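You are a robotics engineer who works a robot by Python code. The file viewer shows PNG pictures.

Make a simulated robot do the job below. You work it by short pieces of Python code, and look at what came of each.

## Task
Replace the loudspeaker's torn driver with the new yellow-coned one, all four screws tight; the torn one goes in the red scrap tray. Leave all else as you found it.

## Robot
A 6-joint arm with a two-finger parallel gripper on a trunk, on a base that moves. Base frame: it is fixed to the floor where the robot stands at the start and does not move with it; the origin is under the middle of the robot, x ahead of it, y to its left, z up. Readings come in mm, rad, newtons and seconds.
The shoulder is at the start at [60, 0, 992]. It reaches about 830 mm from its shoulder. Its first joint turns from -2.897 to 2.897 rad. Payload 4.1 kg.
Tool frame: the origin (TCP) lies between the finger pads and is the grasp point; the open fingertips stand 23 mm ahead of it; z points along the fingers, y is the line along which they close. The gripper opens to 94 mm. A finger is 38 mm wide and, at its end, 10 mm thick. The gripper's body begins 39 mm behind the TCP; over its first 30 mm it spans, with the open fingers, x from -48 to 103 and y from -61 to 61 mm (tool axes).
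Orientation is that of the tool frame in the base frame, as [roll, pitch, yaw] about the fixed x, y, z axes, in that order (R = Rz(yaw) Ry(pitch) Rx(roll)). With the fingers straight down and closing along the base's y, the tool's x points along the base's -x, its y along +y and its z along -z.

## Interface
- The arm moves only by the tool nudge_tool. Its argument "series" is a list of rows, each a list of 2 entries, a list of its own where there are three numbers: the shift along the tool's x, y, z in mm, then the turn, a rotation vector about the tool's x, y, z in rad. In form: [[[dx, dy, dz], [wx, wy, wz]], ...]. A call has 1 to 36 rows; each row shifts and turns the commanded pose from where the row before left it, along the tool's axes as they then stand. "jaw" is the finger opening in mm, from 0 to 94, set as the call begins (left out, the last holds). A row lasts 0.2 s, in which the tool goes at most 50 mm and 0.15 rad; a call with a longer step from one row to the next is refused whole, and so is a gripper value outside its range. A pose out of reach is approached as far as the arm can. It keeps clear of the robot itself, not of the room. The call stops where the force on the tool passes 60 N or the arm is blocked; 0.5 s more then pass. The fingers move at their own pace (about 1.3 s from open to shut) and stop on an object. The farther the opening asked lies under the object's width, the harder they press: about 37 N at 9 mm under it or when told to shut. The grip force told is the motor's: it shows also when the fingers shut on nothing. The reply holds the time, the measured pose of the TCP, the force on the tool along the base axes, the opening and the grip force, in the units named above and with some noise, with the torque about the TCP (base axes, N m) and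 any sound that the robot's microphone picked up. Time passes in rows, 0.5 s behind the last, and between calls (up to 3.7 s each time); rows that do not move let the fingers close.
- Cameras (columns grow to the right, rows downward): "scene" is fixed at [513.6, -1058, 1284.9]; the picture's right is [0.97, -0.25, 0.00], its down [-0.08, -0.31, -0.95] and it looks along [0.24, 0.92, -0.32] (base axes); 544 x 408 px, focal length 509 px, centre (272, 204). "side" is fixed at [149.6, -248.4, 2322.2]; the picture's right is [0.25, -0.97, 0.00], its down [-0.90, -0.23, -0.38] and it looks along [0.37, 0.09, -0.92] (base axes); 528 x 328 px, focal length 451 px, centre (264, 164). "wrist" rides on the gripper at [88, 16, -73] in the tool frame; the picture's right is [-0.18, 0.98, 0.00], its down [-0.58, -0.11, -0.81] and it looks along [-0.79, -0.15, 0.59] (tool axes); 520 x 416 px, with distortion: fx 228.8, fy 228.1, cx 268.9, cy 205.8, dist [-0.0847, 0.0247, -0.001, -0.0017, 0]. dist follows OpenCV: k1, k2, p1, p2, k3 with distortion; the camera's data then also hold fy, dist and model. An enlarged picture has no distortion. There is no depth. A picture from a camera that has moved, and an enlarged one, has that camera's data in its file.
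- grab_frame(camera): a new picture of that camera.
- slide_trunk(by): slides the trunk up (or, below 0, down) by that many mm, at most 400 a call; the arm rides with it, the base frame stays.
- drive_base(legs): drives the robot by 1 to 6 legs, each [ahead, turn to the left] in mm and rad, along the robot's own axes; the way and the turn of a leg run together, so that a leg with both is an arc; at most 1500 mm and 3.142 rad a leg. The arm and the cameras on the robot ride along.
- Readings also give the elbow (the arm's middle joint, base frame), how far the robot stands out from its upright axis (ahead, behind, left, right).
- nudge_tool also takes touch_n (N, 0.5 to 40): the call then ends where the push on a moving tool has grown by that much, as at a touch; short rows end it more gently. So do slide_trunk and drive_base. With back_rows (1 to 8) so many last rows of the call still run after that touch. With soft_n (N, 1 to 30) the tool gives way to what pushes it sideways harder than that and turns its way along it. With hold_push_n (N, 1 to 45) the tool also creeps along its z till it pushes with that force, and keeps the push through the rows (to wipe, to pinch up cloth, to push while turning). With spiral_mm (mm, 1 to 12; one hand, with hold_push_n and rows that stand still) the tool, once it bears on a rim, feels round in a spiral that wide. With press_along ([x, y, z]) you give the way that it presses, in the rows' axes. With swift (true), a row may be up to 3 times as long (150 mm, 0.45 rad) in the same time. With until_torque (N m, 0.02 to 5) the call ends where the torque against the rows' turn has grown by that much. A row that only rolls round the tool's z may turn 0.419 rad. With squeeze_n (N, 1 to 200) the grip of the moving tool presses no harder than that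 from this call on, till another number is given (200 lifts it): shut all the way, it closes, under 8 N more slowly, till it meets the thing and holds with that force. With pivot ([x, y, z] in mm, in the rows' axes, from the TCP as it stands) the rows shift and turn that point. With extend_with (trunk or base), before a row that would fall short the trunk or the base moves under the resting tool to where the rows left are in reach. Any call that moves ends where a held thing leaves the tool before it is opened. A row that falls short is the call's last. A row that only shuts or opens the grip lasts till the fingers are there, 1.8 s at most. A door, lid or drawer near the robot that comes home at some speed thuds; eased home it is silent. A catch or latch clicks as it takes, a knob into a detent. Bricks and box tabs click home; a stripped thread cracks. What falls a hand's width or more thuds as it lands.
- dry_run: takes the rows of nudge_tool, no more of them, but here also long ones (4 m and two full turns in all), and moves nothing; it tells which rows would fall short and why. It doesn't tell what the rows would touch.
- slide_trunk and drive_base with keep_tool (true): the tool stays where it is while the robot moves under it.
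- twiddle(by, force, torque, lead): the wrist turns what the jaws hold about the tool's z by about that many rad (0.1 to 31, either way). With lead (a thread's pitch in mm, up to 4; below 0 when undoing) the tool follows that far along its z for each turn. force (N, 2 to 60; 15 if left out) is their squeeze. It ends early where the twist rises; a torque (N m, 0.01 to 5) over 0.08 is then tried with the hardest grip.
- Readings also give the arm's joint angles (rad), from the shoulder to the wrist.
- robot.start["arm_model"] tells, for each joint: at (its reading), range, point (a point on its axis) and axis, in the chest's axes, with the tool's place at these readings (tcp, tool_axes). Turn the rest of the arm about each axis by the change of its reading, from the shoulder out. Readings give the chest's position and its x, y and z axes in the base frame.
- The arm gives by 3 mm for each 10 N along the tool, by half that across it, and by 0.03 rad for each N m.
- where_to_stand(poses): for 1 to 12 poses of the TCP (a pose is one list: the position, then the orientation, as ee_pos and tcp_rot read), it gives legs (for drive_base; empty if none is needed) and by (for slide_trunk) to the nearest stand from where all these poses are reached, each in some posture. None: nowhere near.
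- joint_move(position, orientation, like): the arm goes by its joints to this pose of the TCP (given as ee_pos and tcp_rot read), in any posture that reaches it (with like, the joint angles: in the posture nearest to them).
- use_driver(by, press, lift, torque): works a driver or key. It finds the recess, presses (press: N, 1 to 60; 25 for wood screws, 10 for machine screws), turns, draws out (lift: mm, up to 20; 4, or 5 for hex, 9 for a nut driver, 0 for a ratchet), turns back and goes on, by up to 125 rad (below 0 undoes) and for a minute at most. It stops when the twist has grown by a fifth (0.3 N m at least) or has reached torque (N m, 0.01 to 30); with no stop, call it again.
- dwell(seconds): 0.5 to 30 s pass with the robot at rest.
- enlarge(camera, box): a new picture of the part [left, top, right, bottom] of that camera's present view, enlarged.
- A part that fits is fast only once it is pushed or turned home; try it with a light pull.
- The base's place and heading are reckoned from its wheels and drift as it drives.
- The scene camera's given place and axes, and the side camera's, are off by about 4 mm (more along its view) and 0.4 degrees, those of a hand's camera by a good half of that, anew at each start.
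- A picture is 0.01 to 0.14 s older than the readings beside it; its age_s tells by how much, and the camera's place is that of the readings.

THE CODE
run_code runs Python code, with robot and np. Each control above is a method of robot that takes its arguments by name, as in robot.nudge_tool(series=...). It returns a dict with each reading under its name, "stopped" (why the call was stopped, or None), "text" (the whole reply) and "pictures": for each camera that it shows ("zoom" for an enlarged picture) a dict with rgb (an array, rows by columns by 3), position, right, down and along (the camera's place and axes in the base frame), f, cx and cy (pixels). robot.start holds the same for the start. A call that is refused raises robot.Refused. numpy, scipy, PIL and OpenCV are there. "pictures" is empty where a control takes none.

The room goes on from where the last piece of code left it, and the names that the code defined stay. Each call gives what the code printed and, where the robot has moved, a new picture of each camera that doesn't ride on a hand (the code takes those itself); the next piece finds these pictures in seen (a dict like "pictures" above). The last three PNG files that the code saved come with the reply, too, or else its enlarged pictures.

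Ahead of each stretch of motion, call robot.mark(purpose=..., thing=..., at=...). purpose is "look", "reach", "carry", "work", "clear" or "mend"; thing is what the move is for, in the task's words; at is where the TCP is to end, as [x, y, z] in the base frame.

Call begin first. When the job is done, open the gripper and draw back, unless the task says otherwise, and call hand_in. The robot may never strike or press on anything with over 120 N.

Request:
begin()

```text
The code runs in /workdir/runs/start0.
t: 0.0
ee_pos: [297.9, -310.3, 1182.2]
tcp_rot: [3.141, 0.001, 3.141]
force: [0.6, -0.6, -1.0]
ft_torque: [0.0, -0.02, -0.01]
gripper_width: 93.8
finger_force: 0.2
joint angles: [0.915, 0.066, 0.0, 1.44, 0.0, 1.635, -0.915]
elbow: [94.6, -46.1, 1300.2]
trunk travel left (down, up): [-422.0, 168.0]
robot x, y, heading: [1.9, 1.7, -0.0]
stands out: [350.0, 255.0, 292.0, 371.0]
chest position: [0.2, 0.0, 991.6]
chest axes: [[1.0, 0.0, 0.0], [0.0, 1.0, 0.0], [0.0, 0.0, 1.0]]
at 0 s; pictures: scene, side
```

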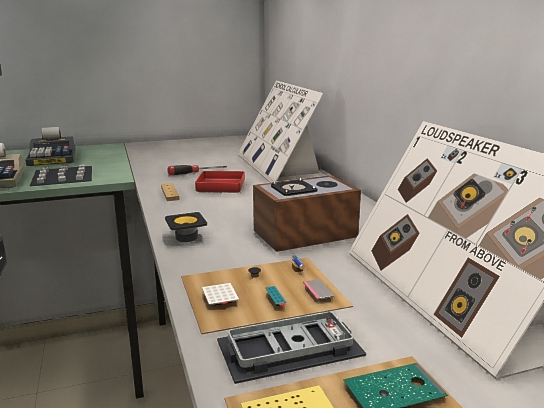

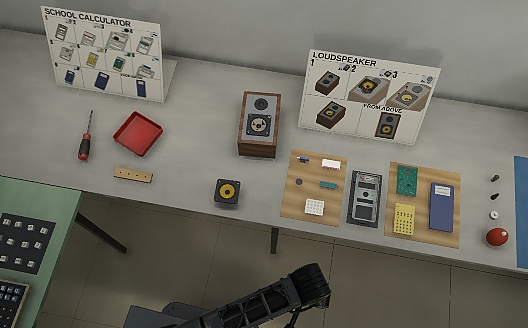

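```python
from PIL import Image
import json
print({k:(v if k!='pictures' else list(v.keys())) for k,v in robot.start.items()})
def sv(p,name): Image.fromarray(p['rgb']).save(name)
r=robot.enlarge(camera='scene',box=[350,110,544,380]); print(r['text']); sv(r['pictures']['zoom'],'a.png')
print({k:v for k,v in r['pictures']['zoom'].items() if k!='rgb'}, r['pictures']['zoom']['rgb'].shape)
r=robot.enlarge(camera='side',box=[295,45,445,150]); sv(r['pictures']['zoom'],'b.png')
r=robot.enlarge(camera='side',box=[215,80,305,170]); sv(r['pictures']['zoom'],'c.png')
```

```text
{'stopped': None, 'text': 't: 0.0\nee_pos: [297.9, -310.3, 1182.2]\ntcp_rot: [3.141, 0.001, 3.141]\nforce: [0.6, -0.6, -1.0]\nft_torque: [0.0, -0.02, -0.01]\ngripper_width: 93.8\nfinger_force: 0.2\njoint angles: [0.915, 0.066, 0.0, 1.44, 0.0, 1.635, -0.915]\nelbow: [94.6, -46.1, 1300.2]\ntrunk travel left (down, up): [-422.0, 168.0]\nrobot x, y, heading: [1.9, 1.7, -0.0]\nstands out: [350.0, 255.0, 292.0, 371.0]\nchest position: [0.2, 0.0, 991.6]\nchest axes: [[1.0, 0.0, 0.0], [0.0, 1.0, 0.0], [0.0, 0.0, 1.0]]', 't': 0.0, 'ee_pos': [297.9, -310.3, 1182.2], 'tcp_rot': [3.141, 0.001, 3.141], 'force': [0.6, -0.6, -1.0], 'ft_torque': [0.0, -0.02, -0.01], 'gripper_width': 93.8, 'finger_force': 0.2, 'joint angles': [0.915, 0.066, 0.0, 1.44, 0.0, 1.635, -0.915], 'elbow': [94.6, -46.1, 1300.2], 'trunk travel left (down, up)': [-422.0, 168.0], 'robot x, y, heading': [1.9, 1.7, -0.0], 'stands out': [350.0, 255.0, 292.0, 371.0], 'chest position': [0.2, 0.0, 991.6], 'chest axes': [[1.0, 0.0, 0.0], [0.0, 1.0, 0.0], [0.0, 0.0, 1.0]], 'pictures': ['scene', 'wrist', 'side'], 'arm_model': {'at': [0.91508, 0.06632, 0.0, 1.44042, 0.0, 1.63502, -0.91508], 'range': [[-2.86234, 2.86234], [-1.46608, 2.05949], [0.0, 0.0], [0.03491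, 2.56563], [-2.86234, 2.86234], [-2.00713, 2.00713], [-3.00197, 3.00197]], 'point': [[60.0, 0.0, -160.8], [60.0, 0.0, 0.1], [63.8, -4.9, 93.5], [94.7, -45.0, 309.1], [158.9, -128.5, 352.2], [298.2, -309.7, 366.9], [298.2, -309.7, 296.9]], 'axis': [[0.0, 0.0, -1.0], [0.7926, 0.6097, 0.0], [0.0, 0.0, 0.0], [0.7926, 0.6097, 0.0], [0.6084, -0.791, 0.064], [0.7926, 0.6097, 0.0], [-0.0001, 0.0, -1.0]], 'slides': [False, False, False, False, False, False, False], 'tcp': [298.2, -309.6, 189.9], 'tool_axes': [[-1.0, 0.0, 0.0001], [0.0, 1.0, 0.0], [-0.0001, 0.0, -1.0]]}}
1.51 times; it has an f, cx and cy of its own
{'position': array([  513.6, -1058. ,  1284.9]), 'right': array([ 0.9678, -0.2516,  0.    ]), 'down': array([-0.0796, -0.3062, -0.9486]), 'along': array([ 0.2387,  0.9181, -0.3164]), 'f': 768.7, 'cx': 133.0, 'cy': 142.0, 'age_s': 0.035} (408, 544, 3)
at 0 s; pictures: a.png, b.png, c.png
```

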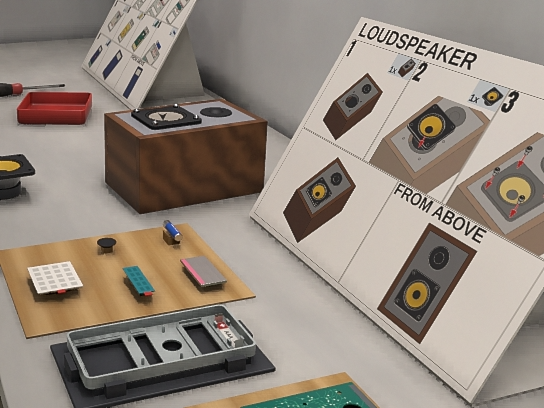

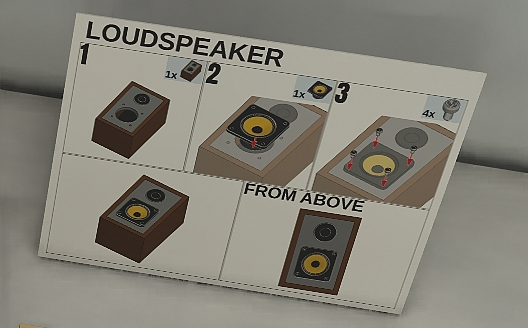

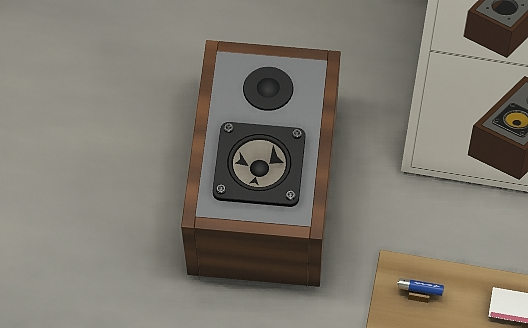

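```python
Z={}
def zoom(cam,box,name):
    r=robot.enlarge(camera=cam,box=box); p=r['pictures']['zoom']; Z[name]=p; sv(p,name+'.png'); return p
zoom('side',[65,100,175,190],'a')
zoom('scene',[155,150,255,225],'b')
zoom('scene',[150,195,220,250],'c')
```

```text
at 0 s; pictures: a.png, b.png, c.png
```

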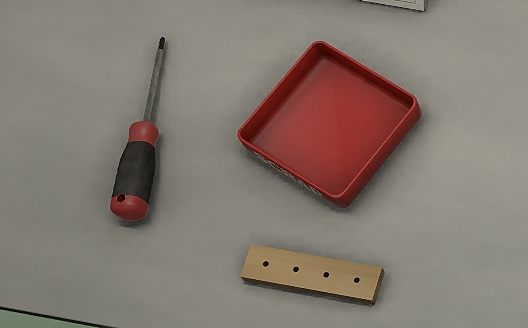

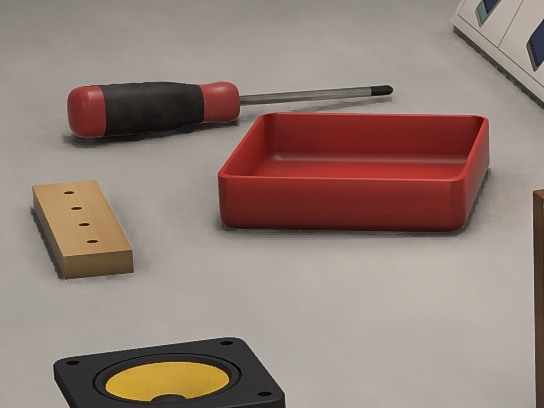

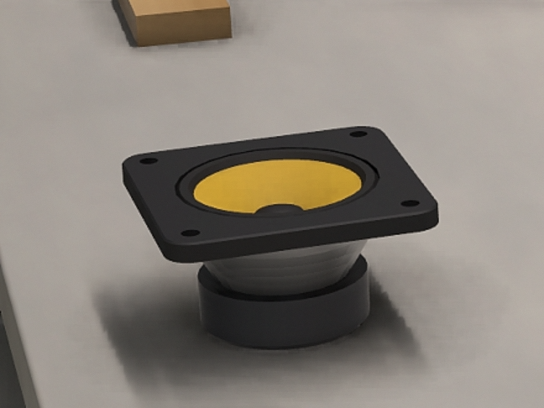

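```python
zoom('scene',[250,160,340,228],'d')
zoom('side',[185,165,273,220],'e')
sv(robot.start['pictures']['wrist'],'f.png')
print({k:v for k,v in robot.start['pictures']['wrist'].items() if k!='rgb'})
```

```text
{'position': array([ 210.9, -292.9, 1254.2]), 'right': array([0.1828, 0.9831, 0.0013]), 'down': array([ 0.5815, -0.1093,  0.8062]), 'along': array([ 0.7927, -0.1466, -0.5917]), 'f': 228.8, 'cx': 268.9, 'cy': 205.8, 'fy': 228.1, 'dist': array([-0.0847,  0.0247, -0.001 , -0.0017,  0.    ]), 'model': 'radial', 'age_s': 0.041}
at 0 s; pictures: d.png, e.png, f.png
```

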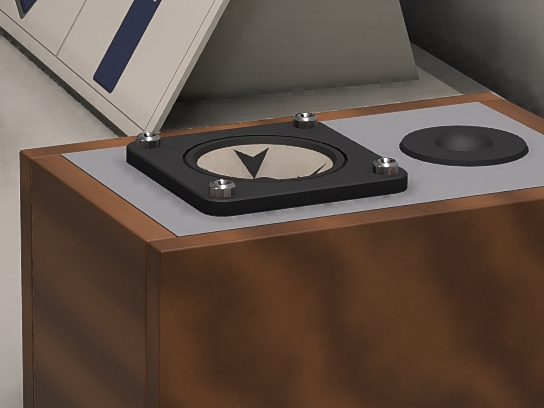

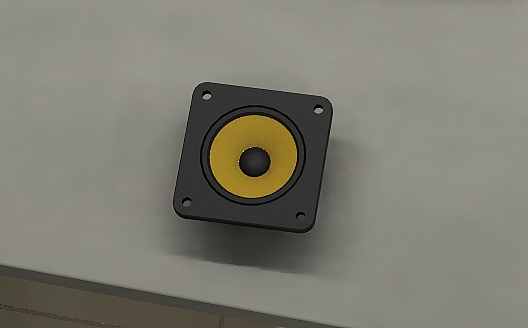

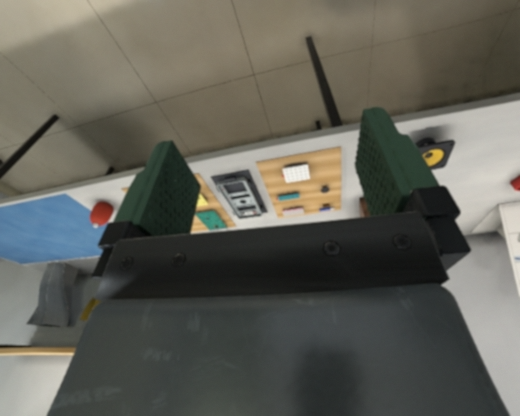

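```python
import cv2
from scipy.spatial.transform import Rotation as Rot
np.set_printoptions(precision=2,suppress=True,linewidth=150)
def ray(p,uv):
    u,v=uv
    if 'dist' in p and p.get('dist') is not None:
        K=np.array([[p['f'],0,p['cx']],[0,p['fy'],p['cy']],[0,0,1.]])
        x,y=cv2.undistortPointsIter(np.array([[[u,v]]],float),K,np.array(p['dist'],float),None,None,(3,100,1e-9))[0,0]
    else:
        x=(u-p['cx'])/p['f']; y=(v-p['cy'])/p.get('fy',p['f'])
    d=x*np.array(p['right'])+y*np.array(p['down'])+np.array(p['along'])
    return np.array(p['position'],float),d/np.linalg.norm(d)
def tri(*obs):
    A=np.zeros((3,3));b=np.zeros(3);rs=[]
    for p,uv in obs:
        o,d=ray(p,uv);M=np.eye(3)-np.outer(d,d);A+=M;b+=M@o;rs.append((o,M))
    X=np.linalg.solve(A,b)
    return X,np.array([np.linalg.norm(M@(X-o)) for o,M in rs])
def onz(p,uv,z):
    o,d=ray(p,uv);return o+d*(z-o[2])/d[2]
def proj(p,X):
    q=np.array(X,float)-np.array(p['position']);c=np.array([q@p['right'],q@p['down'],q@p['along']])
    x,y=c[0]/c[2],c[1]/c[2]
    if p.get('dist') is not None:
        k1,k2,p1,p2,k3=p['dist'];r2=x*x+y*y;s=1+k1*r2+k2*r2*r2+k3*r2**3
        x,y=x*s+2*p1*x*y+p2*(r2+2*x*x),y*s+p1*(r2+2*y*y)+2*p2*x*y
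    return np.array([p['cx']+p['f']*x,p['cy']+p.get('fy',p['f'])*y])
Z0=dict(Z)
g=zoom('side',[232,108,287,142],'g')
for k in Z: print(k,{a:b for a,b in Z[k].items() if a!='rgb'})
print('sd tip',tri((Z['a'],(163,37)),(Z['b'],(393,90))))
print('sd neck',tri((Z['a'],(146,123)),(Z['b'],(240,100))))
print('sd butt',tri((Z['a'],(127,217)),(Z['b'],(68,112))))
for a,b in [((265.5,264),(69,192.5)),((296,269),(76.5,208.5)),((326,274.5),(84,224.5)),((356.5,280),(92.5,241.5))]:
    print('hole',tri((Z['a'],a),(Z['b'],b)))
for a,b in [((206,95),(149,161)),((319,109),(358.5,134)),((301,215),(410,203)),((187,202),(190.5,233))]:
    print('new',tri((Z['e'],a),(Z['c'],b)))
for a,b in [((318,41),(262,114)),((420,100),(488,117)),((340,199),(463,180)),((237,134),(218,176))]:
    print('tray',tri((Z['a'],a),(Z['b'],b)))
```

```text
a {'position': array([ 149.6, -248.4, 2322.2]), 'right': array([ 0.25, -0.97,  0.  ]), 'down': array([-0.9 , -0.23, -0.38]), 'along': array([ 0.37,  0.09, -0.92]), 'f': 1642.1, 'cx': 788.8, 'cy': 233.2, 'age_s': 0.028}
b {'position': array([  513.6, -1058. ,  1284.9]), 'right': array([ 0.97, -0.25,  0.  ]), 'down': array([-0.08, -0.31, -0.95]), 'along': array([ 0.24,  0.92, -0.32]), 'f': 2767.3, 'cx': 636.5, 'cy': 293.8, 'age_s': 0.035}
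c {'position': array([  513.6, -1058. ,  1284.9]), 'right': array([ 0.97, -0.25,  0.  ]), 'down': array([-0.08, -0.31, -0.95]), 'along': array([ 0.24,  0.92, -0.32]), 'f': 3773.6, 'cx': 917.4, 'cy': 66.8, 'age_s': 0.035}
d {'position': array([  513.6, -1058. ,  1284.9]), 'right': array([ 0.97, -0.25,  0.  ]), 'down': array([-0.08, -0.31, -0.95]), 'along': array([ 0.24,  0.92, -0.32]), 'f': 3052.2, 'cx': 134.0, 'cy': 264.0, 'age_s': 0.035}
e {'position': array([ 149.6, -248.4, 2322.2]), 'right': array([ 0.25, -0.97,  0.  ]), 'down': array([-0.9 , -0.23, -0.38]), 'along': array([ 0.37,  0.09, -0.92]), 'f': 2687.1, 'cx': 472.7, 'cy': -6.0, 'age_s': 0.028}
g {'position': array([ 149.6, -248.4, 2322.2]), 'right': array([ 0.25, -0.97,  0.  ]), 'down': array([-0.9 , -0.23, -0.38]), 'along': array([ 0.37,  0.09, -0.92]), 'f': 4325.6, 'cx': 307.2, 'cy': 538.4, 'age_s': 0.028}
sd tip (array([783.03, 563.21, 870.15]), array([1.08, 1.08]))
sd neck (array([687.15, 538.88, 876.  ]), array([0.74, 0.74]))
sd butt (array([586.68, 513.94, 881.91]), array([1.53, 1.53]))
hole (array([577.13, 371.79, 874.53]), array([0.67, 0.67]))
hole (array([579.3 , 342.05, 874.3 ]), array([0.91, 0.91]))
hole (array([581.1 , 312.64, 874.2 ]), array([0.88, 0.88]))
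hole (array([583.15, 282.92, 873.96]), array([0.77, 0.77]))
new (array([586.67,  20.39, 914.41]), array([30.51, 30.51]))
new (array([617.5 , -41.13, 929.28]), array([3.54, 3.54]))
new (array([599.6 , -42.21, 898.11]), array([29.29, 29.29]))
new (array([567.82,  24.08, 877.87]), array([1.21, 1.21]))
tray (array([729.13, 371.16, 933.34]), array([54.63, 54.63]))
tray (array([770.27, 269.92, 923.68]), array([11.85, 11.85]))
tray (array([724.12, 333.38, 861.6 ]), array([57.81, 57.81]))
tray (array([681.79, 450.75, 862.66]), array([20.56, 20.56]))
at 0 s; pictures: g.png
```

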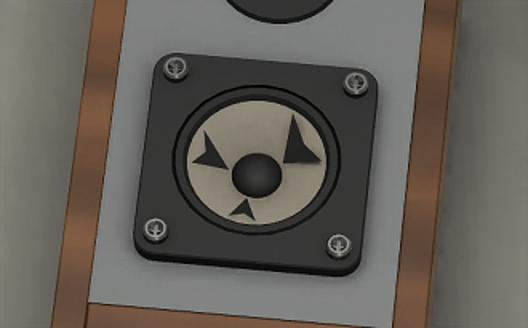

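```python
for a,b in [((206,95),(358.5,134)),((319,109),(410,203)),((301,215),(190.5,233)),((187,202),(149,161))]:
    print('new',tri((Z['e'],a),(Z['c'],b)))
for a,b in [((318,41),(488,117)),((420,100),(463,180)),((340,199),(218,176)),((237,134),(262,114))]:
    print('tray',tri((Z['a'],a),(Z['b'],b)))
for a,b in [((175.5,67),(305,116.5)),((356,81.5),(385.5,162)),((339,243),(222,185)),((155,228),(148.5,136))]:
    print('screw',tri((Z['g'],a),(Z['d'],b)))
zoom('side',[215,80,305,170],'h'); zoom('scene',[240,165,370,260],'i')
zoom('side',[0,90,200,240],'j'); zoom('scene',[100,125,260,245],'k')
```

```text
new (array([621.41,  26.57, 904.55]), array([0.58, 0.58]))
new (array([628.88, -37.27, 904.71]), array([0.64, 0.64]))
new (array([566.33, -44.29, 904.22]), array([0.9, 0.9]))
new (array([558.46,  18.92, 904.22]), array([0.48, 0.48]))
tray (array([807.83, 400.22, 892.78]), array([0.11, 0.11]))
tray (array([770.43, 280.78, 892.68]), array([0.41, 0.41]))
tray (array([650.81, 319.42, 893.03]), array([1.23, 1.23]))
tray (array([689.7 , 439.45, 893.22]), array([2.32, 2.32]))
screw (array([849.31, -22.05, 980.31]), array([1.18, 1.18]))
screw (array([859.19, -84.89, 980.19]), array([1.39, 1.39]))
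screw (array([796.74, -94.46, 979.39]), array([1.49, 1.49]))
screw (array([786.9 , -31.45, 979.87]), array([1.05, 1.05]))
at 0 s; pictures: i.png, j.png, k.png
```

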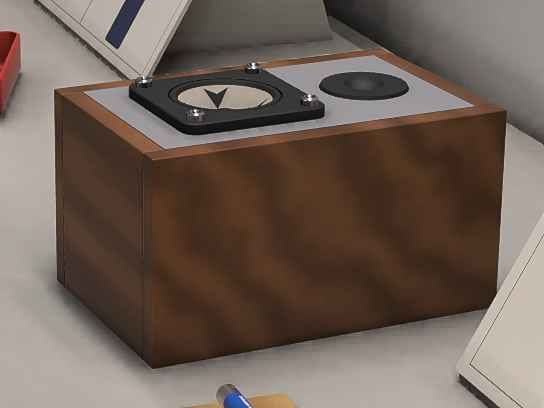

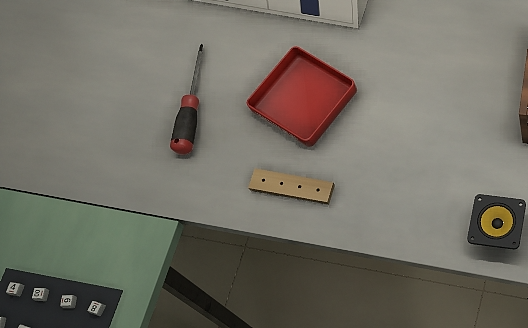

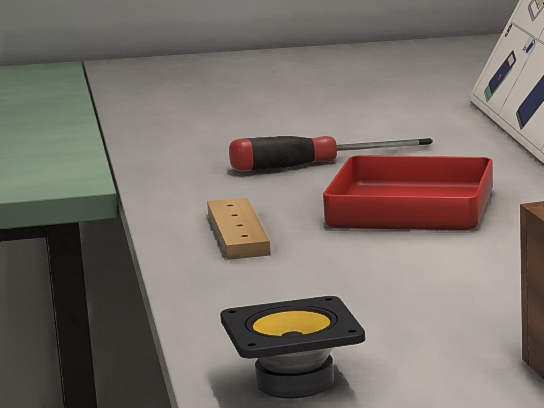

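```python
print('green corner',tri((Z['j'],(181,221)),(Z['k'],(116,194))))
for a,b in [((181,226),(55,89)),((323,238),(153,159)),((341,51),(506,110)),((206,40),(379,49)),((320,286),(153,368))]:
    print('cab',tri((Z['h'],a),(Z['i'],b)))
for uv in [(0,187),(181,221),(528,283)]: print(onz(Z['j'],uv,861))
print(onz(Z['j'],(140,328),861))
for uv in [(191,1),(358,27)]: print('calc sign',onz(Z['j'],uv,861))
S=robot.start['pictures']['side']
for uv in [(298,128),(413,144)]: print('ls sign',onz(S,uv,861))
print(tri((S,(310,49)),(robot.start['pictures']['scene'],(423,122))))
print(tri((S,(160,23)),(robot.start['pictures']['scene'],(323,94))),tri((S,(41,7)),(robot.start['pictures']['scene'],(277,80))))
zoom('side',[45,107,133,163],'l'); zoom('scene',[160,145,235,195],'m'); zoom('side',[100,200,350,328],'n')
```

```text
green corner (array([483.97, 476.66, 862.33]), array([1.42, 1.42]))
cab (array([745.55,  -4.74, 970.06]), array([1.15, 1.15]))
cab (array([ 765.02, -132.7 ,  970.52]), array([1.6, 1.6]))
cab (array([ 959.09, -102.79,  971.31]), array([1.74, 1.74]))
cab (array([939.03,  24.82, 971.21]), array([1.88, 1.88]))
cab (array([ 764.69, -132.82,  862.5 ]), array([0.94, 0.94]))
[467.94 778.82 861.  ]
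[485.72 477.64 861.  ]
[523.3  -75.55 861.  ]
[312.68 470.15 861.  ]
calc sign [862.42 619.27 861.  ]
calc sign [884.62 323.76 861.  ]
ls sign [ 903.55 -183.82  861.  ]
ls sign [ 942.43 -596.31  861.  ]
(array([1052.35, -169.72, 1123.55]), array([2.73, 2.73]))
(array([1028.57,  331.  , 1125.67]), array([4.13, 4.13])) (array([ 997.3 ,  737.42, 1129.76]), array([1.64, 1.64]))
at 0 s; pictures: l.png, m.png, n.png
```

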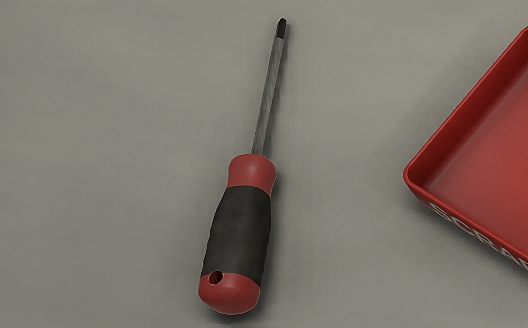

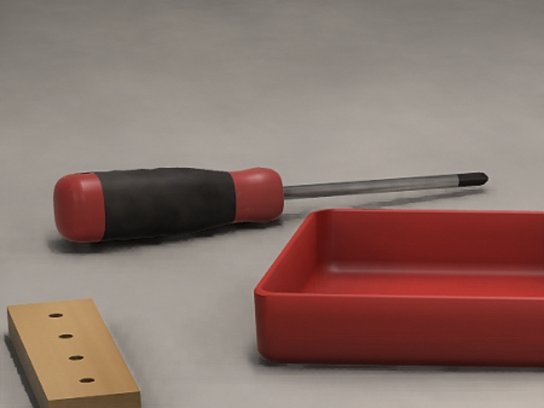

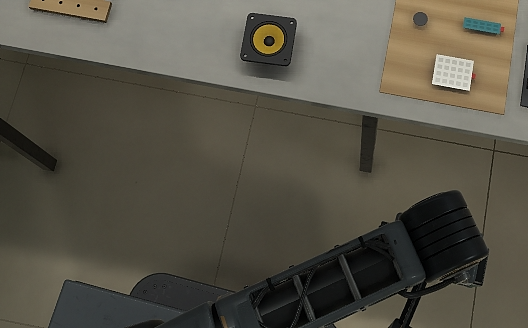

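```python
from scipy.optimize import least_squares
AM=robot.start['arm_model']
q0=np.array(AM['at']);PT=np.array(AM['point']);AX=np.array(AM['axis']);RG=np.array(AM['range'])
JI=[0,1,3,4,5,6]
def fk(q,full=False):
    R=np.eye(3);t=np.zeros(3);pts={}
    for i in JI:
        pts[i]=R@PT[i]+t
        Ri=Rot.from_rotvec(AX[i]/np.linalg.norm(AX[i])*(q[i]-q0[i])).as_matrix()
        t=t+R@(PT[i]-Ri@PT[i]);R=R@Ri
    p=R@np.array(AM['tcp'])+t;Rt=R@np.array(AM['tool_axes']).T
    return (p,Rt,pts) if full else (p,Rt)
def Rz(a): return Rot.from_rotvec([0,0,a]).as_matrix()
def ik(p,R,chest,hd,seed,bound=True):
    pc=Rz(-hd)@(np.array(p,float)-chest);Rc=Rz(-hd)@R
    def f(x):
        q=np.zeros(7);q[JI]=x;a,b=fk(q)
        return np.r_[a-pc,200*Rot.from_matrix(b@Rc.T).as_rotvec()]
    x0=np.array(seed,float)[JI]
    if bound: s=least_squares(f,np.clip(x0,RG[JI,0]+1e-3,RG[JI,1]-1e-3),bounds=(RG[JI,0],RG[JI,1]))
    else: s=least_squares(f,x0,method='lm')
    q=np.zeros(7);q[JI]=s.x;return q,np.linalg.norm(s.fun)
def down(yaw): return Rz(yaw)@np.diag([-1.,1,-1])   # yaw 0: as at the start
def frame(z,x):
    z=np.array(z,float);z/=np.linalg.norm(z);x=np.array(x,float);x=x-z*(x@z);x/=np.linalg.norm(x);return np.c_[x,np.cross(z,x),z]
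def rpy(R): return Rot.from_matrix(R).as_euler('xyz')
def pose(p,R): return [float(v) for v in list(p)+list(rpy(R))]
Hup=frame([1,0.07,-0.06],[0,0,1]);Hdn=frame([1,0.07,-0.06],[0,0,-1])
P={'sd':([640,527,887],down(0.245)),'far':([859,-85,1165],down(0)),'near':([787,-31,1165],down(0)),'farlow':([859,-85,1000],down(0)),'tray':([730,360,925],down(0)),'blk':([580,330,900],down(0)),'new':([594,-9,915],down(0)),'edge':([545,190,887],down(0.07)),'hup':([510,190,882],Hup),'hdn':([510,190,882],Hdn)}
for ks in [['sd','far','near','farlow','tray','blk','new','edge'],['sd','far','near','farlow','tray','blk','new','edge','hup'],['sd','far','near','farlow','tray','blk','new','edge','hdn']]:
    print(robot.where_to_stand(poses=[pose(*P[k]) for k in ks])['text'])
for ch in [[230,0,1100]]:
  for k,(p,R) in P.items():
    for seed in [[-0.5,0.8,0,1.4,0,1,0]]+([[-1.2,1,0,2.2,s*1.5,t*1.5,u] for s in(1,-1) for t in (1,-1) for u in (-1.5,1.5)] if k[0]=='h' else []):
        q,e=ik(p,R,np.array(ch,float),0,seed)
        if e<1 or k[0]!='h': print(ch,k,q,round(e,1))
zoom('side',[100,250,230,328],'n'); zoom('scene',[0,150,200,408],'o')
```

```text
legs: [[300.0, 0.0], [0.0, 1.047]]
by: 100.0
legs: None
by: None
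legs: None
by: None
[230, 0, 1100] sd [-0.98  1.26  0.    0.71  0.    1.17  0.74] 0.0
[230, 0, 1100] far [ 0.15  0.75  0.    0.82  0.    1.57 -0.15] 0.0
[230, 0, 1100] near [ 0.06  0.42  0.    1.34  0.    1.38 -0.06] 0.0
[230, 0, 1100] farlow [ 0.15  0.83  0.    1.18  0.    1.14 -0.15] 0.0
[230, 0, 1100] tray [-0.69  0.92  0.    1.25  0.    0.97  0.69] 0.0
[230, 0, 1100] blk [-0.85  0.63  0.    1.89  0.    0.62  0.85] 0.0
[230, 0, 1100] new [ 0.03  0.32  0.    2.4   0.    0.42 -0.03] 0.0
[230, 0, 1100] edge [-0.64  0.44  0.    2.34  0.    0.36  0.57] 0.0
[230, 0, 1100] hup [-1.33  1.09  0.    2.49 -1.88  1.65  0.42] 0.0
[230, 0, 1100] hup [-1.33  1.09  0.    2.49  1.26 -1.65 -2.72] 0.0
[230, 0, 1100] hup [-1.33  1.09  0.    2.49 -1.88  1.65  0.42] 0.0
[230, 0, 1100] hup [-1.33  1.09  0.    2.49 -1.88  1.65  0.42] 0.0
[230, 0, 1100] hup [-1.33  1.09  0.    2.49  1.26 -1.65 -2.72] 0.0
[230, 0, 1100] hdn [-1.33  1.09  0.    2.49  1.26 -1.65  0.42] 0.0
[230, 0, 1100] hdn [-1.33  1.09  0.    2.49  1.26 -1.65  0.42] 0.0
[230, 0, 1100] hdn [-1.33  1.09  0.    2.49  1.26 -1.65  0.42] 0.0
[230, 0, 1100] hdn [-1.33  1.09  0.    2.49 -1.88  1.65 -2.72] 0.0
[230, 0, 1100] hdn [-1.33  1.09  0.    2.49  1.26 -1.65  0.42] 0.0
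[230, 0, 1100] hdn [-1.33  1.09  0.    2.49  1.26 -1.65  0.42] 0.0
at 0 s; pictures: scene, side, n.png, o.png
```

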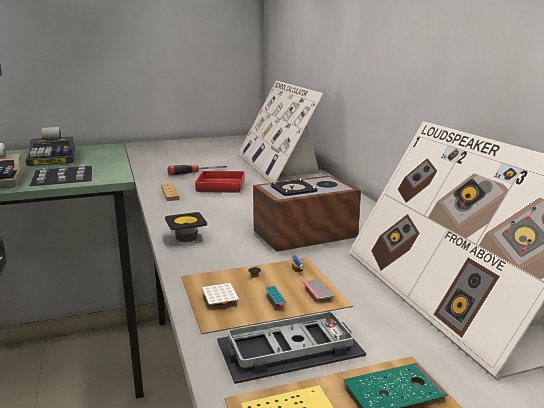

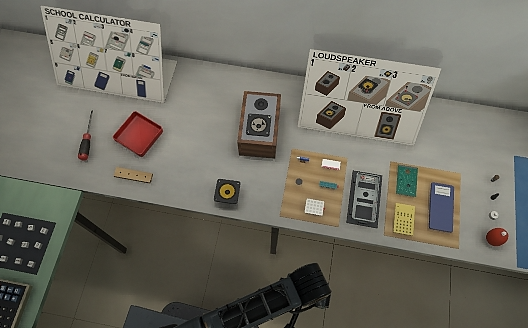

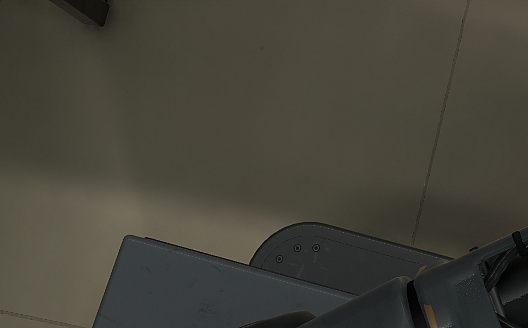

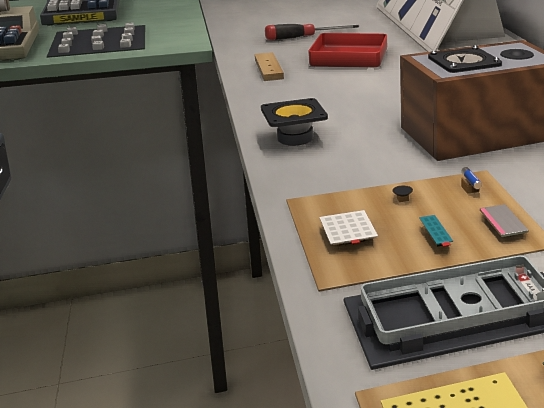

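```python
for z in (800,830): print('plate',onz(Z['n'],(126,236),z),onz(Z['n'],(358,295),z))
for z in (150,250,350): print('base',onz(Z['n'],(330,224),z),onz(Z['n'],(250,262),z))
print('leg',onz(S,(274,254),0),onz(S,(123,253),0))
tip,_=tri((Z['l'],(283,18)),(Z['m'],(488,178)));neck,_=tri((Z['l'],(256,158)),(Z['m'],(283,192)));butt,_=tri((Z['l'],(227,309)),(Z['m'],(55,208)))
print(tip,neck,butt,np.linalg.norm(tip-neck),np.linalg.norm(neck-butt),np.arctan2(*(tip-butt)[[1,0]]))
for uv in [(250,245),(383,267),(374,300),(241,277)]: print('blk',onz(Z['a'],uv,874))
```

```text
plate [174.59 202.04 800.  ] [177.75   9.14 800.  ]
plate [174.1  193.16 830.  ] [177.19   4.07 830.  ]
base [254.93 173.73 150.  ] [193.33 248.43 150.  ]
base [250.08 154.29 250.  ] [191.32 225.55 250.  ]
base [245.23 134.86 350.  ] [189.3  202.68 350.  ]
leg [ 607.93 -184.85    0.  ] [420.93 570.92   0.  ]
[783.19 563.3  870.53] [686.58 538.47 876.14] [586.53 512.65 882.2 ] 99.90730992638711 103.50659611877555 0.252093040502889
blk [592.59 393.52 874.  ]
blk [602.55 263.25 874.  ]
blk [569.02 260.19 874.  ]
blk [559.91 389.74 874.  ]
at 0 s; pictures: none, as the robot has not moved
```

```python
LOG=[]
def upd(r,show=True):
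    global cur,P_,R_
    cur=r;P_=np.array(r['ee_pos'],float);R_=Rot.from_euler('xyz',r['tcp_rot']).as_matrix();LOG.append({k:v for k,v in r.items() if k!='pictures'})
    if show: print(r['text'])
    return r
robot.mark(purpose='reach',thing='screwdriver',at=[538,-310,1182])
upd(robot.drive_base(legs=[[240,0]]))
print(list(cur['pictures']))
SC=robot.start['pictures']['scene']
def zat(cam,X,half,name):
    p={'scene':SC,'side':S}.get(cam)
    if p is None: p=robot.grab_frame(camera='wrist')['pictures']['wrist']
    H,W=p['rgb'].shape[:2]
    u,v=proj(p,X);hw=half;hh=half*H/W
    u=min(max(u,hw),W-hw);v=min(max(v,hh),H-hh)
    return zoom(cam,[int(round(u-hw)),int(round(v-hh)),int(round(u+hw)),int(round(v+hh))],name)
zat('scene',P_+[-20,0,70],130,'a')
```

```text
t: 1.9
ee_pos: [546.2, -310.3, 1182.9]
tcp_rot: [3.141, 0.001, 3.141]
force: [0.0, 0.8, -0.1]
ft_torque: [0.02, 0.01, 0.02]
gripper_width: 93.8
finger_force: 0.1
joint angles: [0.915, 0.066, 0.0, 1.44, 0.0, 1.635, -0.915]
elbow: [344.4, -47.9, 1299.9]
trunk travel left (down, up): [-422.0, 168.0]
robot x, y, heading: [247.7, 1.5, 0.004]
stands out: [350.0, 255.0, 292.0, 371.0]
chest position: [248.5, -0.2, 992.4]
chest axes: [[1.0, -0.0005, 0.0005], [0.0005, 1.0, 0.0], [-0.0005, 0.0, 1.0]]
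[]
at 2 s; pictures: scene, side, a.png
```

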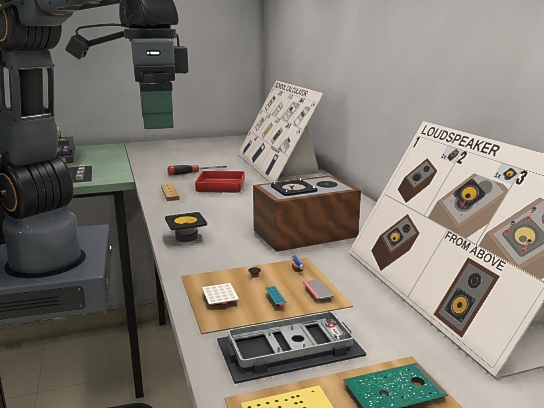

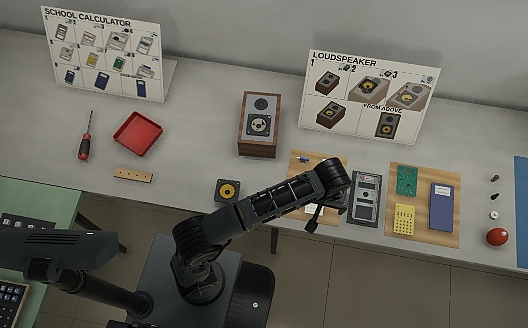

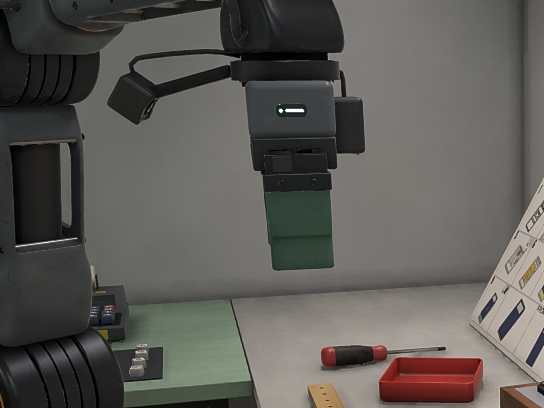

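```python
def overlay(p,pts,name,col=(255,0,0),lines=None,scale=2):
    im=cv2.resize(p['rgb'],None,fx=scale,fy=scale,interpolation=cv2.INTER_CUBIC)
    uv=[(proj(p,X)+0.0)*scale for X in pts]
    for u,v in uv:
        if abs(u)<1e4 and abs(v)<1e4: cv2.drawMarker(im,(int(round(u)),int(round(v))),col,cv2.MARKER_CROSS,9,1)
    Image.fromarray(im).save(name)
def T(v): return P_+R_@np.array(v,float)
p=zat('scene',P_+[0,0,10],48,'cal0');CAL0=(p,P_.copy(),R_.copy())
w=cur['gripper_width']/2
pts=[T([sx*19,sy*(w+t),23]) for sx in(1,-1) for sy in (1,-1) for t in (0,10)]
overlay(p,pts,'a.png')
W0=robot.grab_frame(camera='wrist')['pictures']['wrist']
SCR=np.array([[849.31,-22.05,980.],[859.19,-84.89,980.],[796.74,-94.46,980],[786.9,-31.45,980]])
NEW=np.array([[621.41,26.57,904.5],[628.88,-37.27,904.5],[566.33,-44.29,904.5],[558.46,18.92,904.5]])
BLK=np.array([[577.13,371.79,874.3],[579.3,342.05,874.3],[581.1,312.64,874.3],[583.15,282.92,874.3]])
overlay(W0,pts+list(SCR)+list(NEW)+list(BLK),'b.png')
print(R_.T@(W0['position']-P_),R_.T@W0['right'],R_.T@W0['down'],R_.T@W0['along'])
for X in pts: print(proj(p,X),proj(W0,X))
```

```text
[ 87.04  17.69 -71.78] [-0.19  0.98  0.  ] [-0.58 -0.11 -0.81] [-0.79 -0.15  0.59]
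[198.43 306.66] [356.27 121.41]
[197.36 300.86] [377.77 118.47]
[209.89 368.61] [173.31 150.09]
[211.28 376.14] [156.73 153.02]
[342.18 300.82] [349.42 176.11]
[339.45 295.16] [366.33 174.09]
[371.3  361.25] [202.42 194.29]
[374.83 368.58] [188.52 196.07]
at 2 s; pictures: cal0.png, a.png, b.png
```

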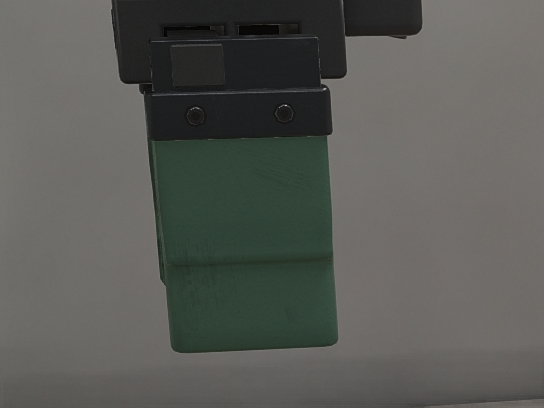

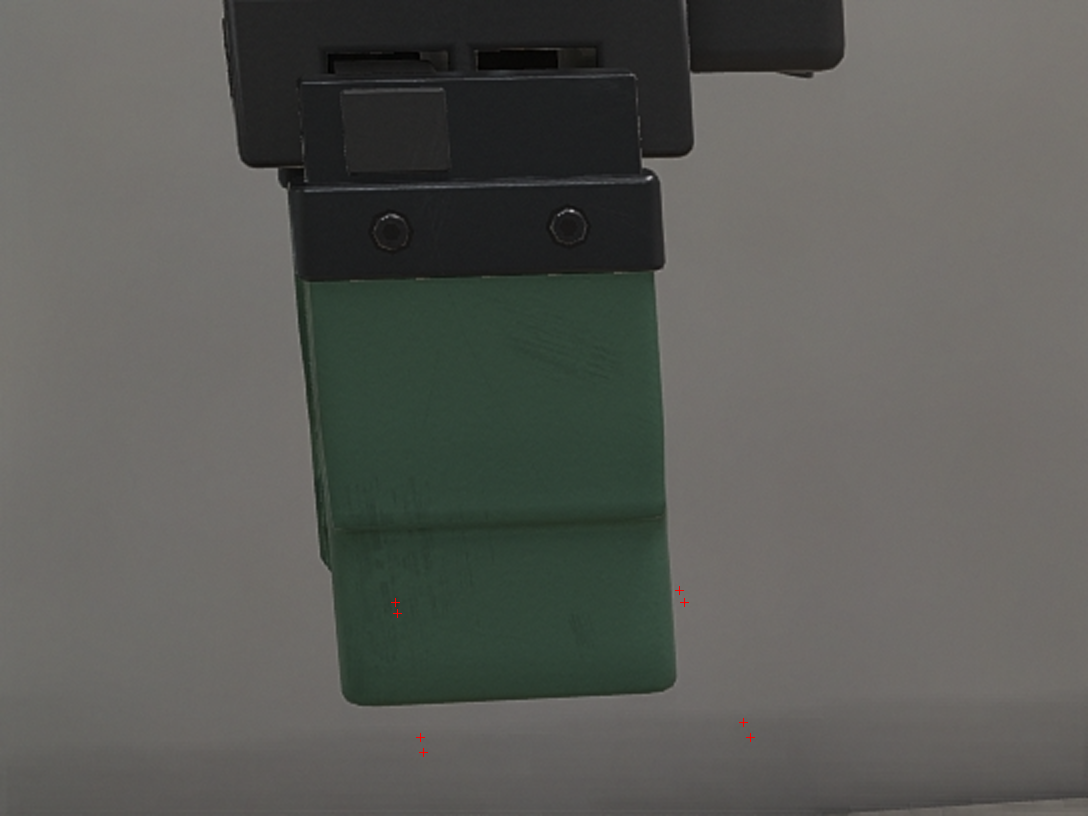

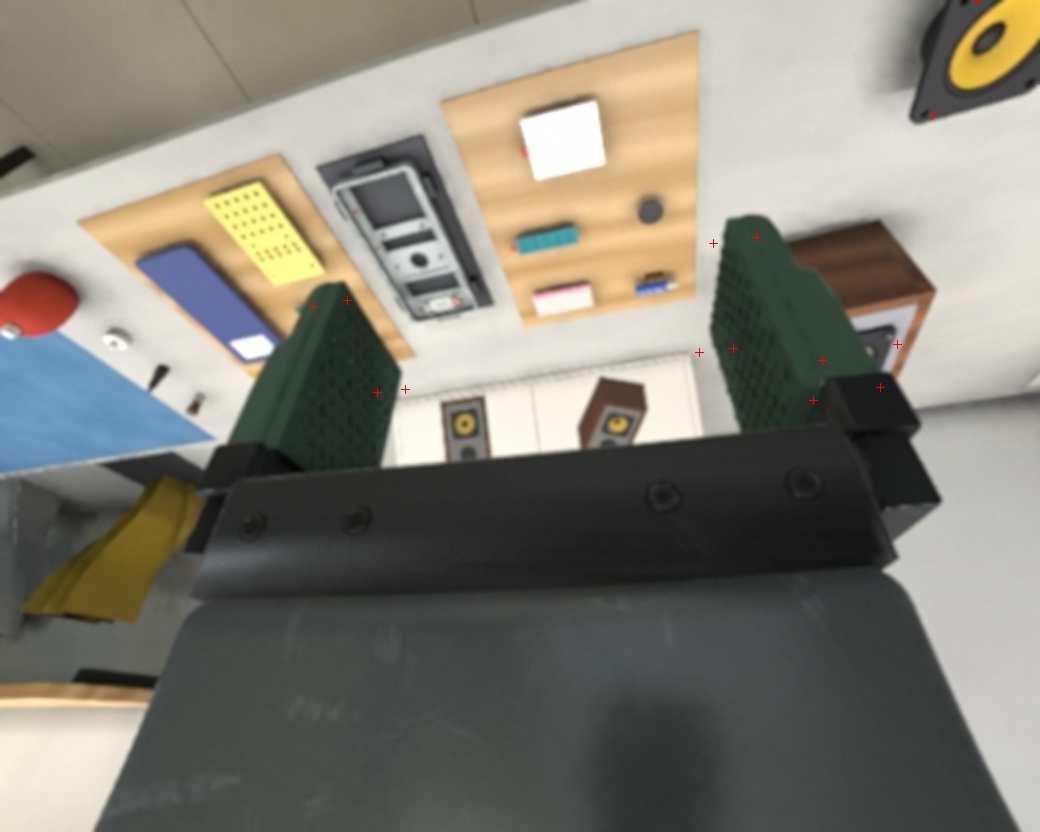

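```python
np.set_printoptions(precision=3,suppress=True,linewidth=150)
for i in range(4):
    r=robot.grab_frame(camera='wrist');p=r['pictures']['wrist']
    print([k for k in r],r['text'][:80],p['position'],p['right'],p['along'])
for nm,box in [('fl',[120,120,220,200]),('fr',[325,95,425,175])]:
    p=zoom('wrist',box,nm);print({k:v for k,v in p.items() if k!='rgb'})
p=zoom('wrist',[0,0,520,416],'w0full');print({k:v for k,v in p.items() if k!='rgb'})
s=robot.start;Rs=Rot.from_euler('xyz',s['tcp_rot']).as_matrix();print(Rs.T@(s['pictures']['wrist']['position']-np.array(s['ee_pos'])))
```

```text
['stopped', 'text', 'taken', 'pictures'] taken [ 459.1 -292.6 1254.6] [0.186 0.983 0.   ] [ 0.792 -0.15  -0.591]
['stopped', 'text', 'taken', 'pictures'] taken [ 459.1 -292.6 1254.6] [0.186 0.983 0.   ] [ 0.792 -0.15  -0.591]
['stopped', 'text', 'taken', 'pictures'] taken [ 459.1 -292.6 1254.6] [0.186 0.983 0.   ] [ 0.792 -0.15  -0.591]
['stopped', 'text', 'taken', 'pictures'] taken [ 459.1 -292.6 1254.6] [0.186 0.983 0.   ] [ 0.792 -0.15  -0.591]
{'position': array([ 459.1, -292.6, 1254.6]), 'right': array([0.186, 0.983, 0.   ]), 'down': array([ 0.581, -0.11 ,  0.806]), 'along': array([ 0.792, -0.15 , -0.591]), 'f': 1125.8, 'cx': 761.1, 'cy': 442.9, 'age_s': 0.03}
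{'position': array([ 459.1, -292.6, 1254.6]), 'right': array([0.186, 0.983, 0.   ]), 'down': array([ 0.581, -0.11 ,  0.806]), 'along': array([ 0.792, -0.15 , -0.591]), 'f': 1096.9, 'cx': -271.3, 'cy': 563.7, 'age_s': 0.03}
{'position': array([ 459.1, -292.6, 1254.6]), 'right': array([0.186, 0.983, 0.   ]), 'down': array([ 0.581, -0.11 ,  0.806]), 'along': array([ 0.792, -0.15 , -0.591]), 'f': 212.6, 'cx': 267.3, 'cy': 205.6, 'age_s': 0.03}
[ 86.938  17.391 -72.077]
at 2 s; pictures: fl.png, fr.png, w0full.png
```

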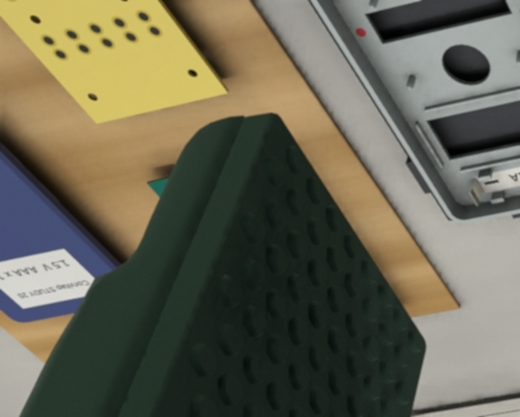

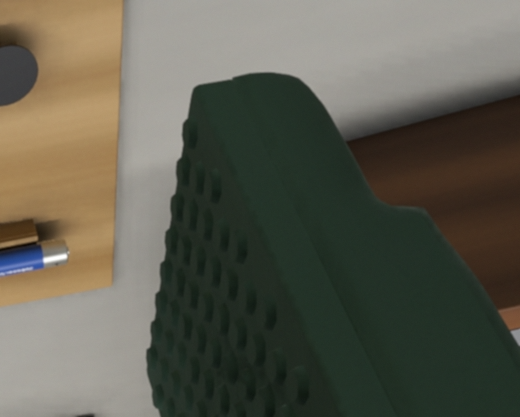

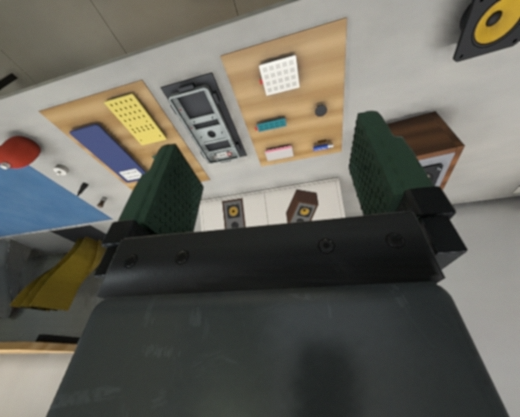

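```python
def camR(p): 
    M=np.c_[p['right'],p['down'],p['along']];U,_,V=np.linalg.svd(M);return U@V
HE=[(Rs.T@camR(s['pictures']['wrist']),Rs.T@(s['pictures']['wrist']['position']-np.array(s['ee_pos']))),(R_.T@camR(W0),R_.T@(W0['position']-P_))]
def he_mean():
    return Rot.from_matrix([h[0] for h in HE]).mean().as_matrix(),np.mean([h[1] for h in HE],0)
Rc0,tc0=he_mean();print(Rc0,tc0)
FO=[('fl',(276,114),[19,-47,23]),('fl',(427,343),[-19,-47,23]),('fr',(193,86),[19,47,23]),('fr',(153,360),[-19,47,23])]
def res(x):
    Rc=Rc0@Rot.from_rotvec(x[3:]).as_matrix();t=tc0+x[:3];o=[]
    for nm,uv,X in FO:
        p=Z[nm];c=Rc.T@(np.array(X)-t);o+=list((np.array([p['cx']+p['f']*c[0]/c[2],p['cy']+p['f']*c[1]/c[2]])-uv)/3)
    return np.r_[o,x[3:]/0.004,x[:3]/3]
sol=least_squares(res,np.zeros(6));print(sol.x,sol.fun*3)
def rows_from(poses,P0=None,R0=None):
    p=P_ if P0 is None else P0;R=R_ if R0 is None else R0;out=[]
    for pn,Rn in poses:
        out.append([[float(v) for v in R.T@(pn-p)],[float(v) for v in Rot.from_matrix(R.T@Rn).as_rotvec()]]);p,R=pn,Rn
    return out
ch=np.array([248.5,0,992.4])
a=0.30;d=np.array([np.cos(a),np.sin(a),0])
seq=[([650,60,1150],down(1.5)),([640,520,1000],down(np.pi+0.25)),([630,524,888],down(np.pi+0.25)),([515,410,888],down(np.pi+a)),([450,390,940],frame(d+[0,0,-1],[0,0,1])),([440,387,885],frame(d+[0,0,-0.057],[0,0,1])),([495,404,882],frame(d+[0,0,-0.057],[0,0,1]))]
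seq=[(np.array(p,float),R) for p,R in seq]
q=np.array(cur['joint angles'])
for p,R in seq:
    q,e=ik(p,R,ch,0,q);print(q,round(e,1))
print(robot.dry_run(series=rows_from(seq))['text'])
```

```text
[[-0.184 -0.582 -0.792]
 [ 0.983 -0.109 -0.148]
 [-0.    -0.806  0.592]] [ 86.988  17.541 -71.927]
[-5.379 -2.593 -0.529 -0.006 -0.     0.004] [ 0.933 -5.496  5.588  4.758  0.558 -7.96  -7.185 12.821 -4.538 -0.236  3.319 -5.379 -2.593 -0.529]
[-0.174 -0.088  0.     1.706  0.     1.524 -1.326] 0.0
[-1.003  0.989  0.     0.561  0.     1.592 -2.388] 0.0
[-1.021  1.001  0.     0.871  0.     1.27  -2.371] 0.0
[-1.104  0.482  0.     1.782  0.     0.878 -2.337] 0.0
[-1.509  0.21   0.     2.195 -1.158  0.807 -1.056] 0.0
[-1.682  0.672  0.     2.233 -1.742  1.471 -0.233] 0.0
[-1.52   0.701  0.     2.175 -1.896  1.426 -0.252] 0.0
every row is in reach
at 2 s; pictures: scene, side
```

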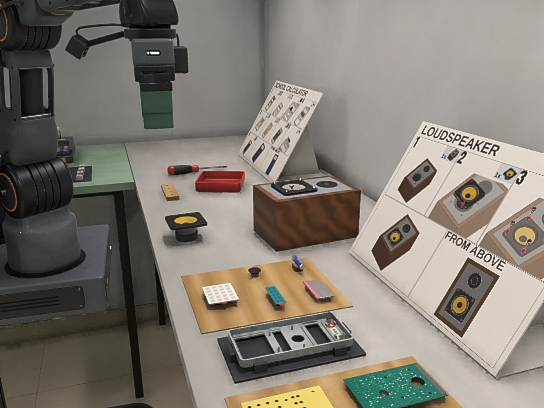

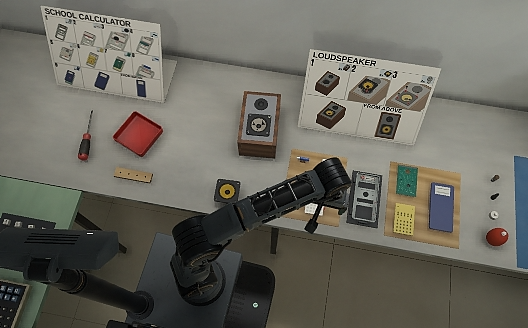

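```python
import time
from scipy.interpolate import CubicSpline
SN={}
def wpose(add=False):
    global P_,R_
    p=robot.grab_frame(camera='wrist')['pictures']['wrist']
    if add:
        Pm=np.array(cur['ee_pos'],float);Rm=Rot.from_euler('xyz',cur['tcp_rot']).as_matrix()
        HE.append((Rm.T@camR(p),Rm.T@(p['position']-Pm)))
    Rc,tc=he_mean();R_=camR(p)@Rc.T;P_=p['position']-R_@tc
    return p
def snap(name,box=(0,0,520,250),F=1300.,cam='wrist'):
    t0=time.time();tiles=[]
    xs=np.linspace(box[0],box[2]-90,int(np.ceil((box[2]-box[0]-90)/84))+1);ys=np.linspace(box[1],box[3]-72,int(np.ceil((box[3]-box[1]-72)/66))+1)
    for y in ys:
        for x in xs: tiles.append(robot.enlarge(camera=cam,box=[int(x),int(y),int(x)+90,int(y)+72])['pictures']['zoom'])
    x0=min(-t['cx']/t['f'] for t in tiles);x1=max((t['rgb'].shape[1]-t['cx'])/t['f'] for t in tiles)
    y0=min(-t['cy']/t['f'] for t in tiles);y1=max((t['rgb'].shape[0]-t['cy'])/t['f'] for t in tiles)
    cx=round(-x0*F);cy=round(-y0*F);W=int(x1*F+cx);H=int(y1*F+cy)
    im=np.zeros((H,W,3),np.uint8)
    for t in tiles:
        k=F/t['f'];M=np.array([[k,0,cx-0.5-k*(t['cx']-0.5)],[0,k,cy-0.5-k*(t['cy']-0.5)]])
        w=cv2.warpAffine(t['rgb'],M,(W,H),flags=cv2.INTER_CUBIC,borderMode=cv2.BORDER_REPLICATE)
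        m=cv2.warpAffine(np.ones(t['rgb'].shape[:2],np.uint8),M,(W,H),flags=cv2.INTER_NEAREST)>0
        im[m]=w[m]
    p={k:tiles[0][k] for k in('position','right','down','along')};p.update(rgb=im,f=F,cx=cx,cy=cy,w=cur['gripper_width'])
    SN[name]=p;return p
def crop(p,box,scale=1.,name=None,grid=0):
    l,t,r,b=[int(v) for v in box];l=max(l,0);t=max(t,0)
    im=cv2.resize(p['rgb'][t:b,l:r],None,fx=scale,fy=scale,interpolation=cv2.INTER_CUBIC if scale>=1 else cv2.INTER_AREA)
    q=dict(p);q.update(rgb=im,f=p['f']*scale,cx=(p['cx']-l)*scale,cy=(p['cy']-t)*scale)
    if name: Z[name]=q;sv(q,name+'.png')
    return q
def path(wps,vmax=42.,wmax=0.13,P0=None,R0=None,smooth=0.25,ease=True):
    """poses along waypoints, corners rounded, eased at both ends"""
    pts=[(P_ if P0 is None else P0,R_ if R0 is None else R0)]+[(np.array(p,float),R) for p,R in wps]
    L=[max(np.linalg.norm(b[0]-a[0])/vmax,Rot.from_matrix(a[1].T@b[1]).magnitude()/wmax,1e-3) for a,b in zip(pts,pts[1:])]
    C=np.r_[0,np.cumsum(L)];Tt=C[-1]
    def lin(s):
        i=min(max(np.searchsorted(C,s,side='right')-1,0),len(L)-1);u=(s-C[i])/L[i];a,b=pts[i],pts[i+1]
        return a[0]+u*(b[0]-a[0]),a[1]@Rot.from_rotvec(u*Rot.from_matrix(a[1].T@b[1]).as_rotvec()).as_matrix()
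    def mix(a,b,u): return a[0]+u*(b[0]-a[0]),a[1]@Rot.from_rotvec(u*Rot.from_matrix(a[1].T@b[1]).as_rotvec()).as_matrix()
    def at(s):
        for i in range(1,len(L)):
            h=smooth*2*min(L[i-1],L[i])*0.98
            if h>0 and abs(s-C[i])<h:
                u=(s-C[i]+h)/(2*h);return mix(mix(lin(C[i]-h),pts[i],u),mix(pts[i],lin(C[i]+h),u),u)
        return lin(s)
    if ease and Tt>1.2:
        n=int(np.ceil(Tt+1.0));w=np.ones(n);w[0]=w[-1]=0.5
    else:
        n=int(np.ceil(Tt));w=np.ones(n)
    ss=np.cumsum(w)/w.sum()*Tt
    return [at(x) for x in ss]
def run(poses,show=True,**kw):
    rows=rows_from(poses);first=True
    nch=int(np.ceil(len(rows)/36));sz=int(np.ceil(len(rows)/nch))
    for i in range(0,len(rows),sz):
        r=robot.nudge_tool(series=rows[i:i+sz],**kw);kw.pop('jaw',None)
        upd(r,False);wpose(True)
        if r['stopped']: break
    if show: brief(poses[-1])
    return r
def brief(tg=None):
    r=cur;skip=('elbow','trunk travel','robot x','stands out','chest axes','tcp_rot')
    print(' | '.join(l for l in r['text'].split('\n') if not l.startswith(skip)))
    if tg is not None: print('  P',P_,'err',P_-tg[0],'rot err',Rot.from_matrix(R_@tg[1].T).as_rotvec(),'stopped',r['stopped'])
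def go(wps,vmax=42.,wmax=0.13,smooth=0.25,**kw): return run(path(wps,vmax,wmax,smooth=smooth),**kw)
t0=time.time();p=snap('v0');print(time.time()-t0,p['rgb'].shape);crop(p,[0,0,4000,2000],0.4,'a')
```

```text
26.954610586166382 (1554, 3183, 3)
at 2 s; pictures: a.png
```

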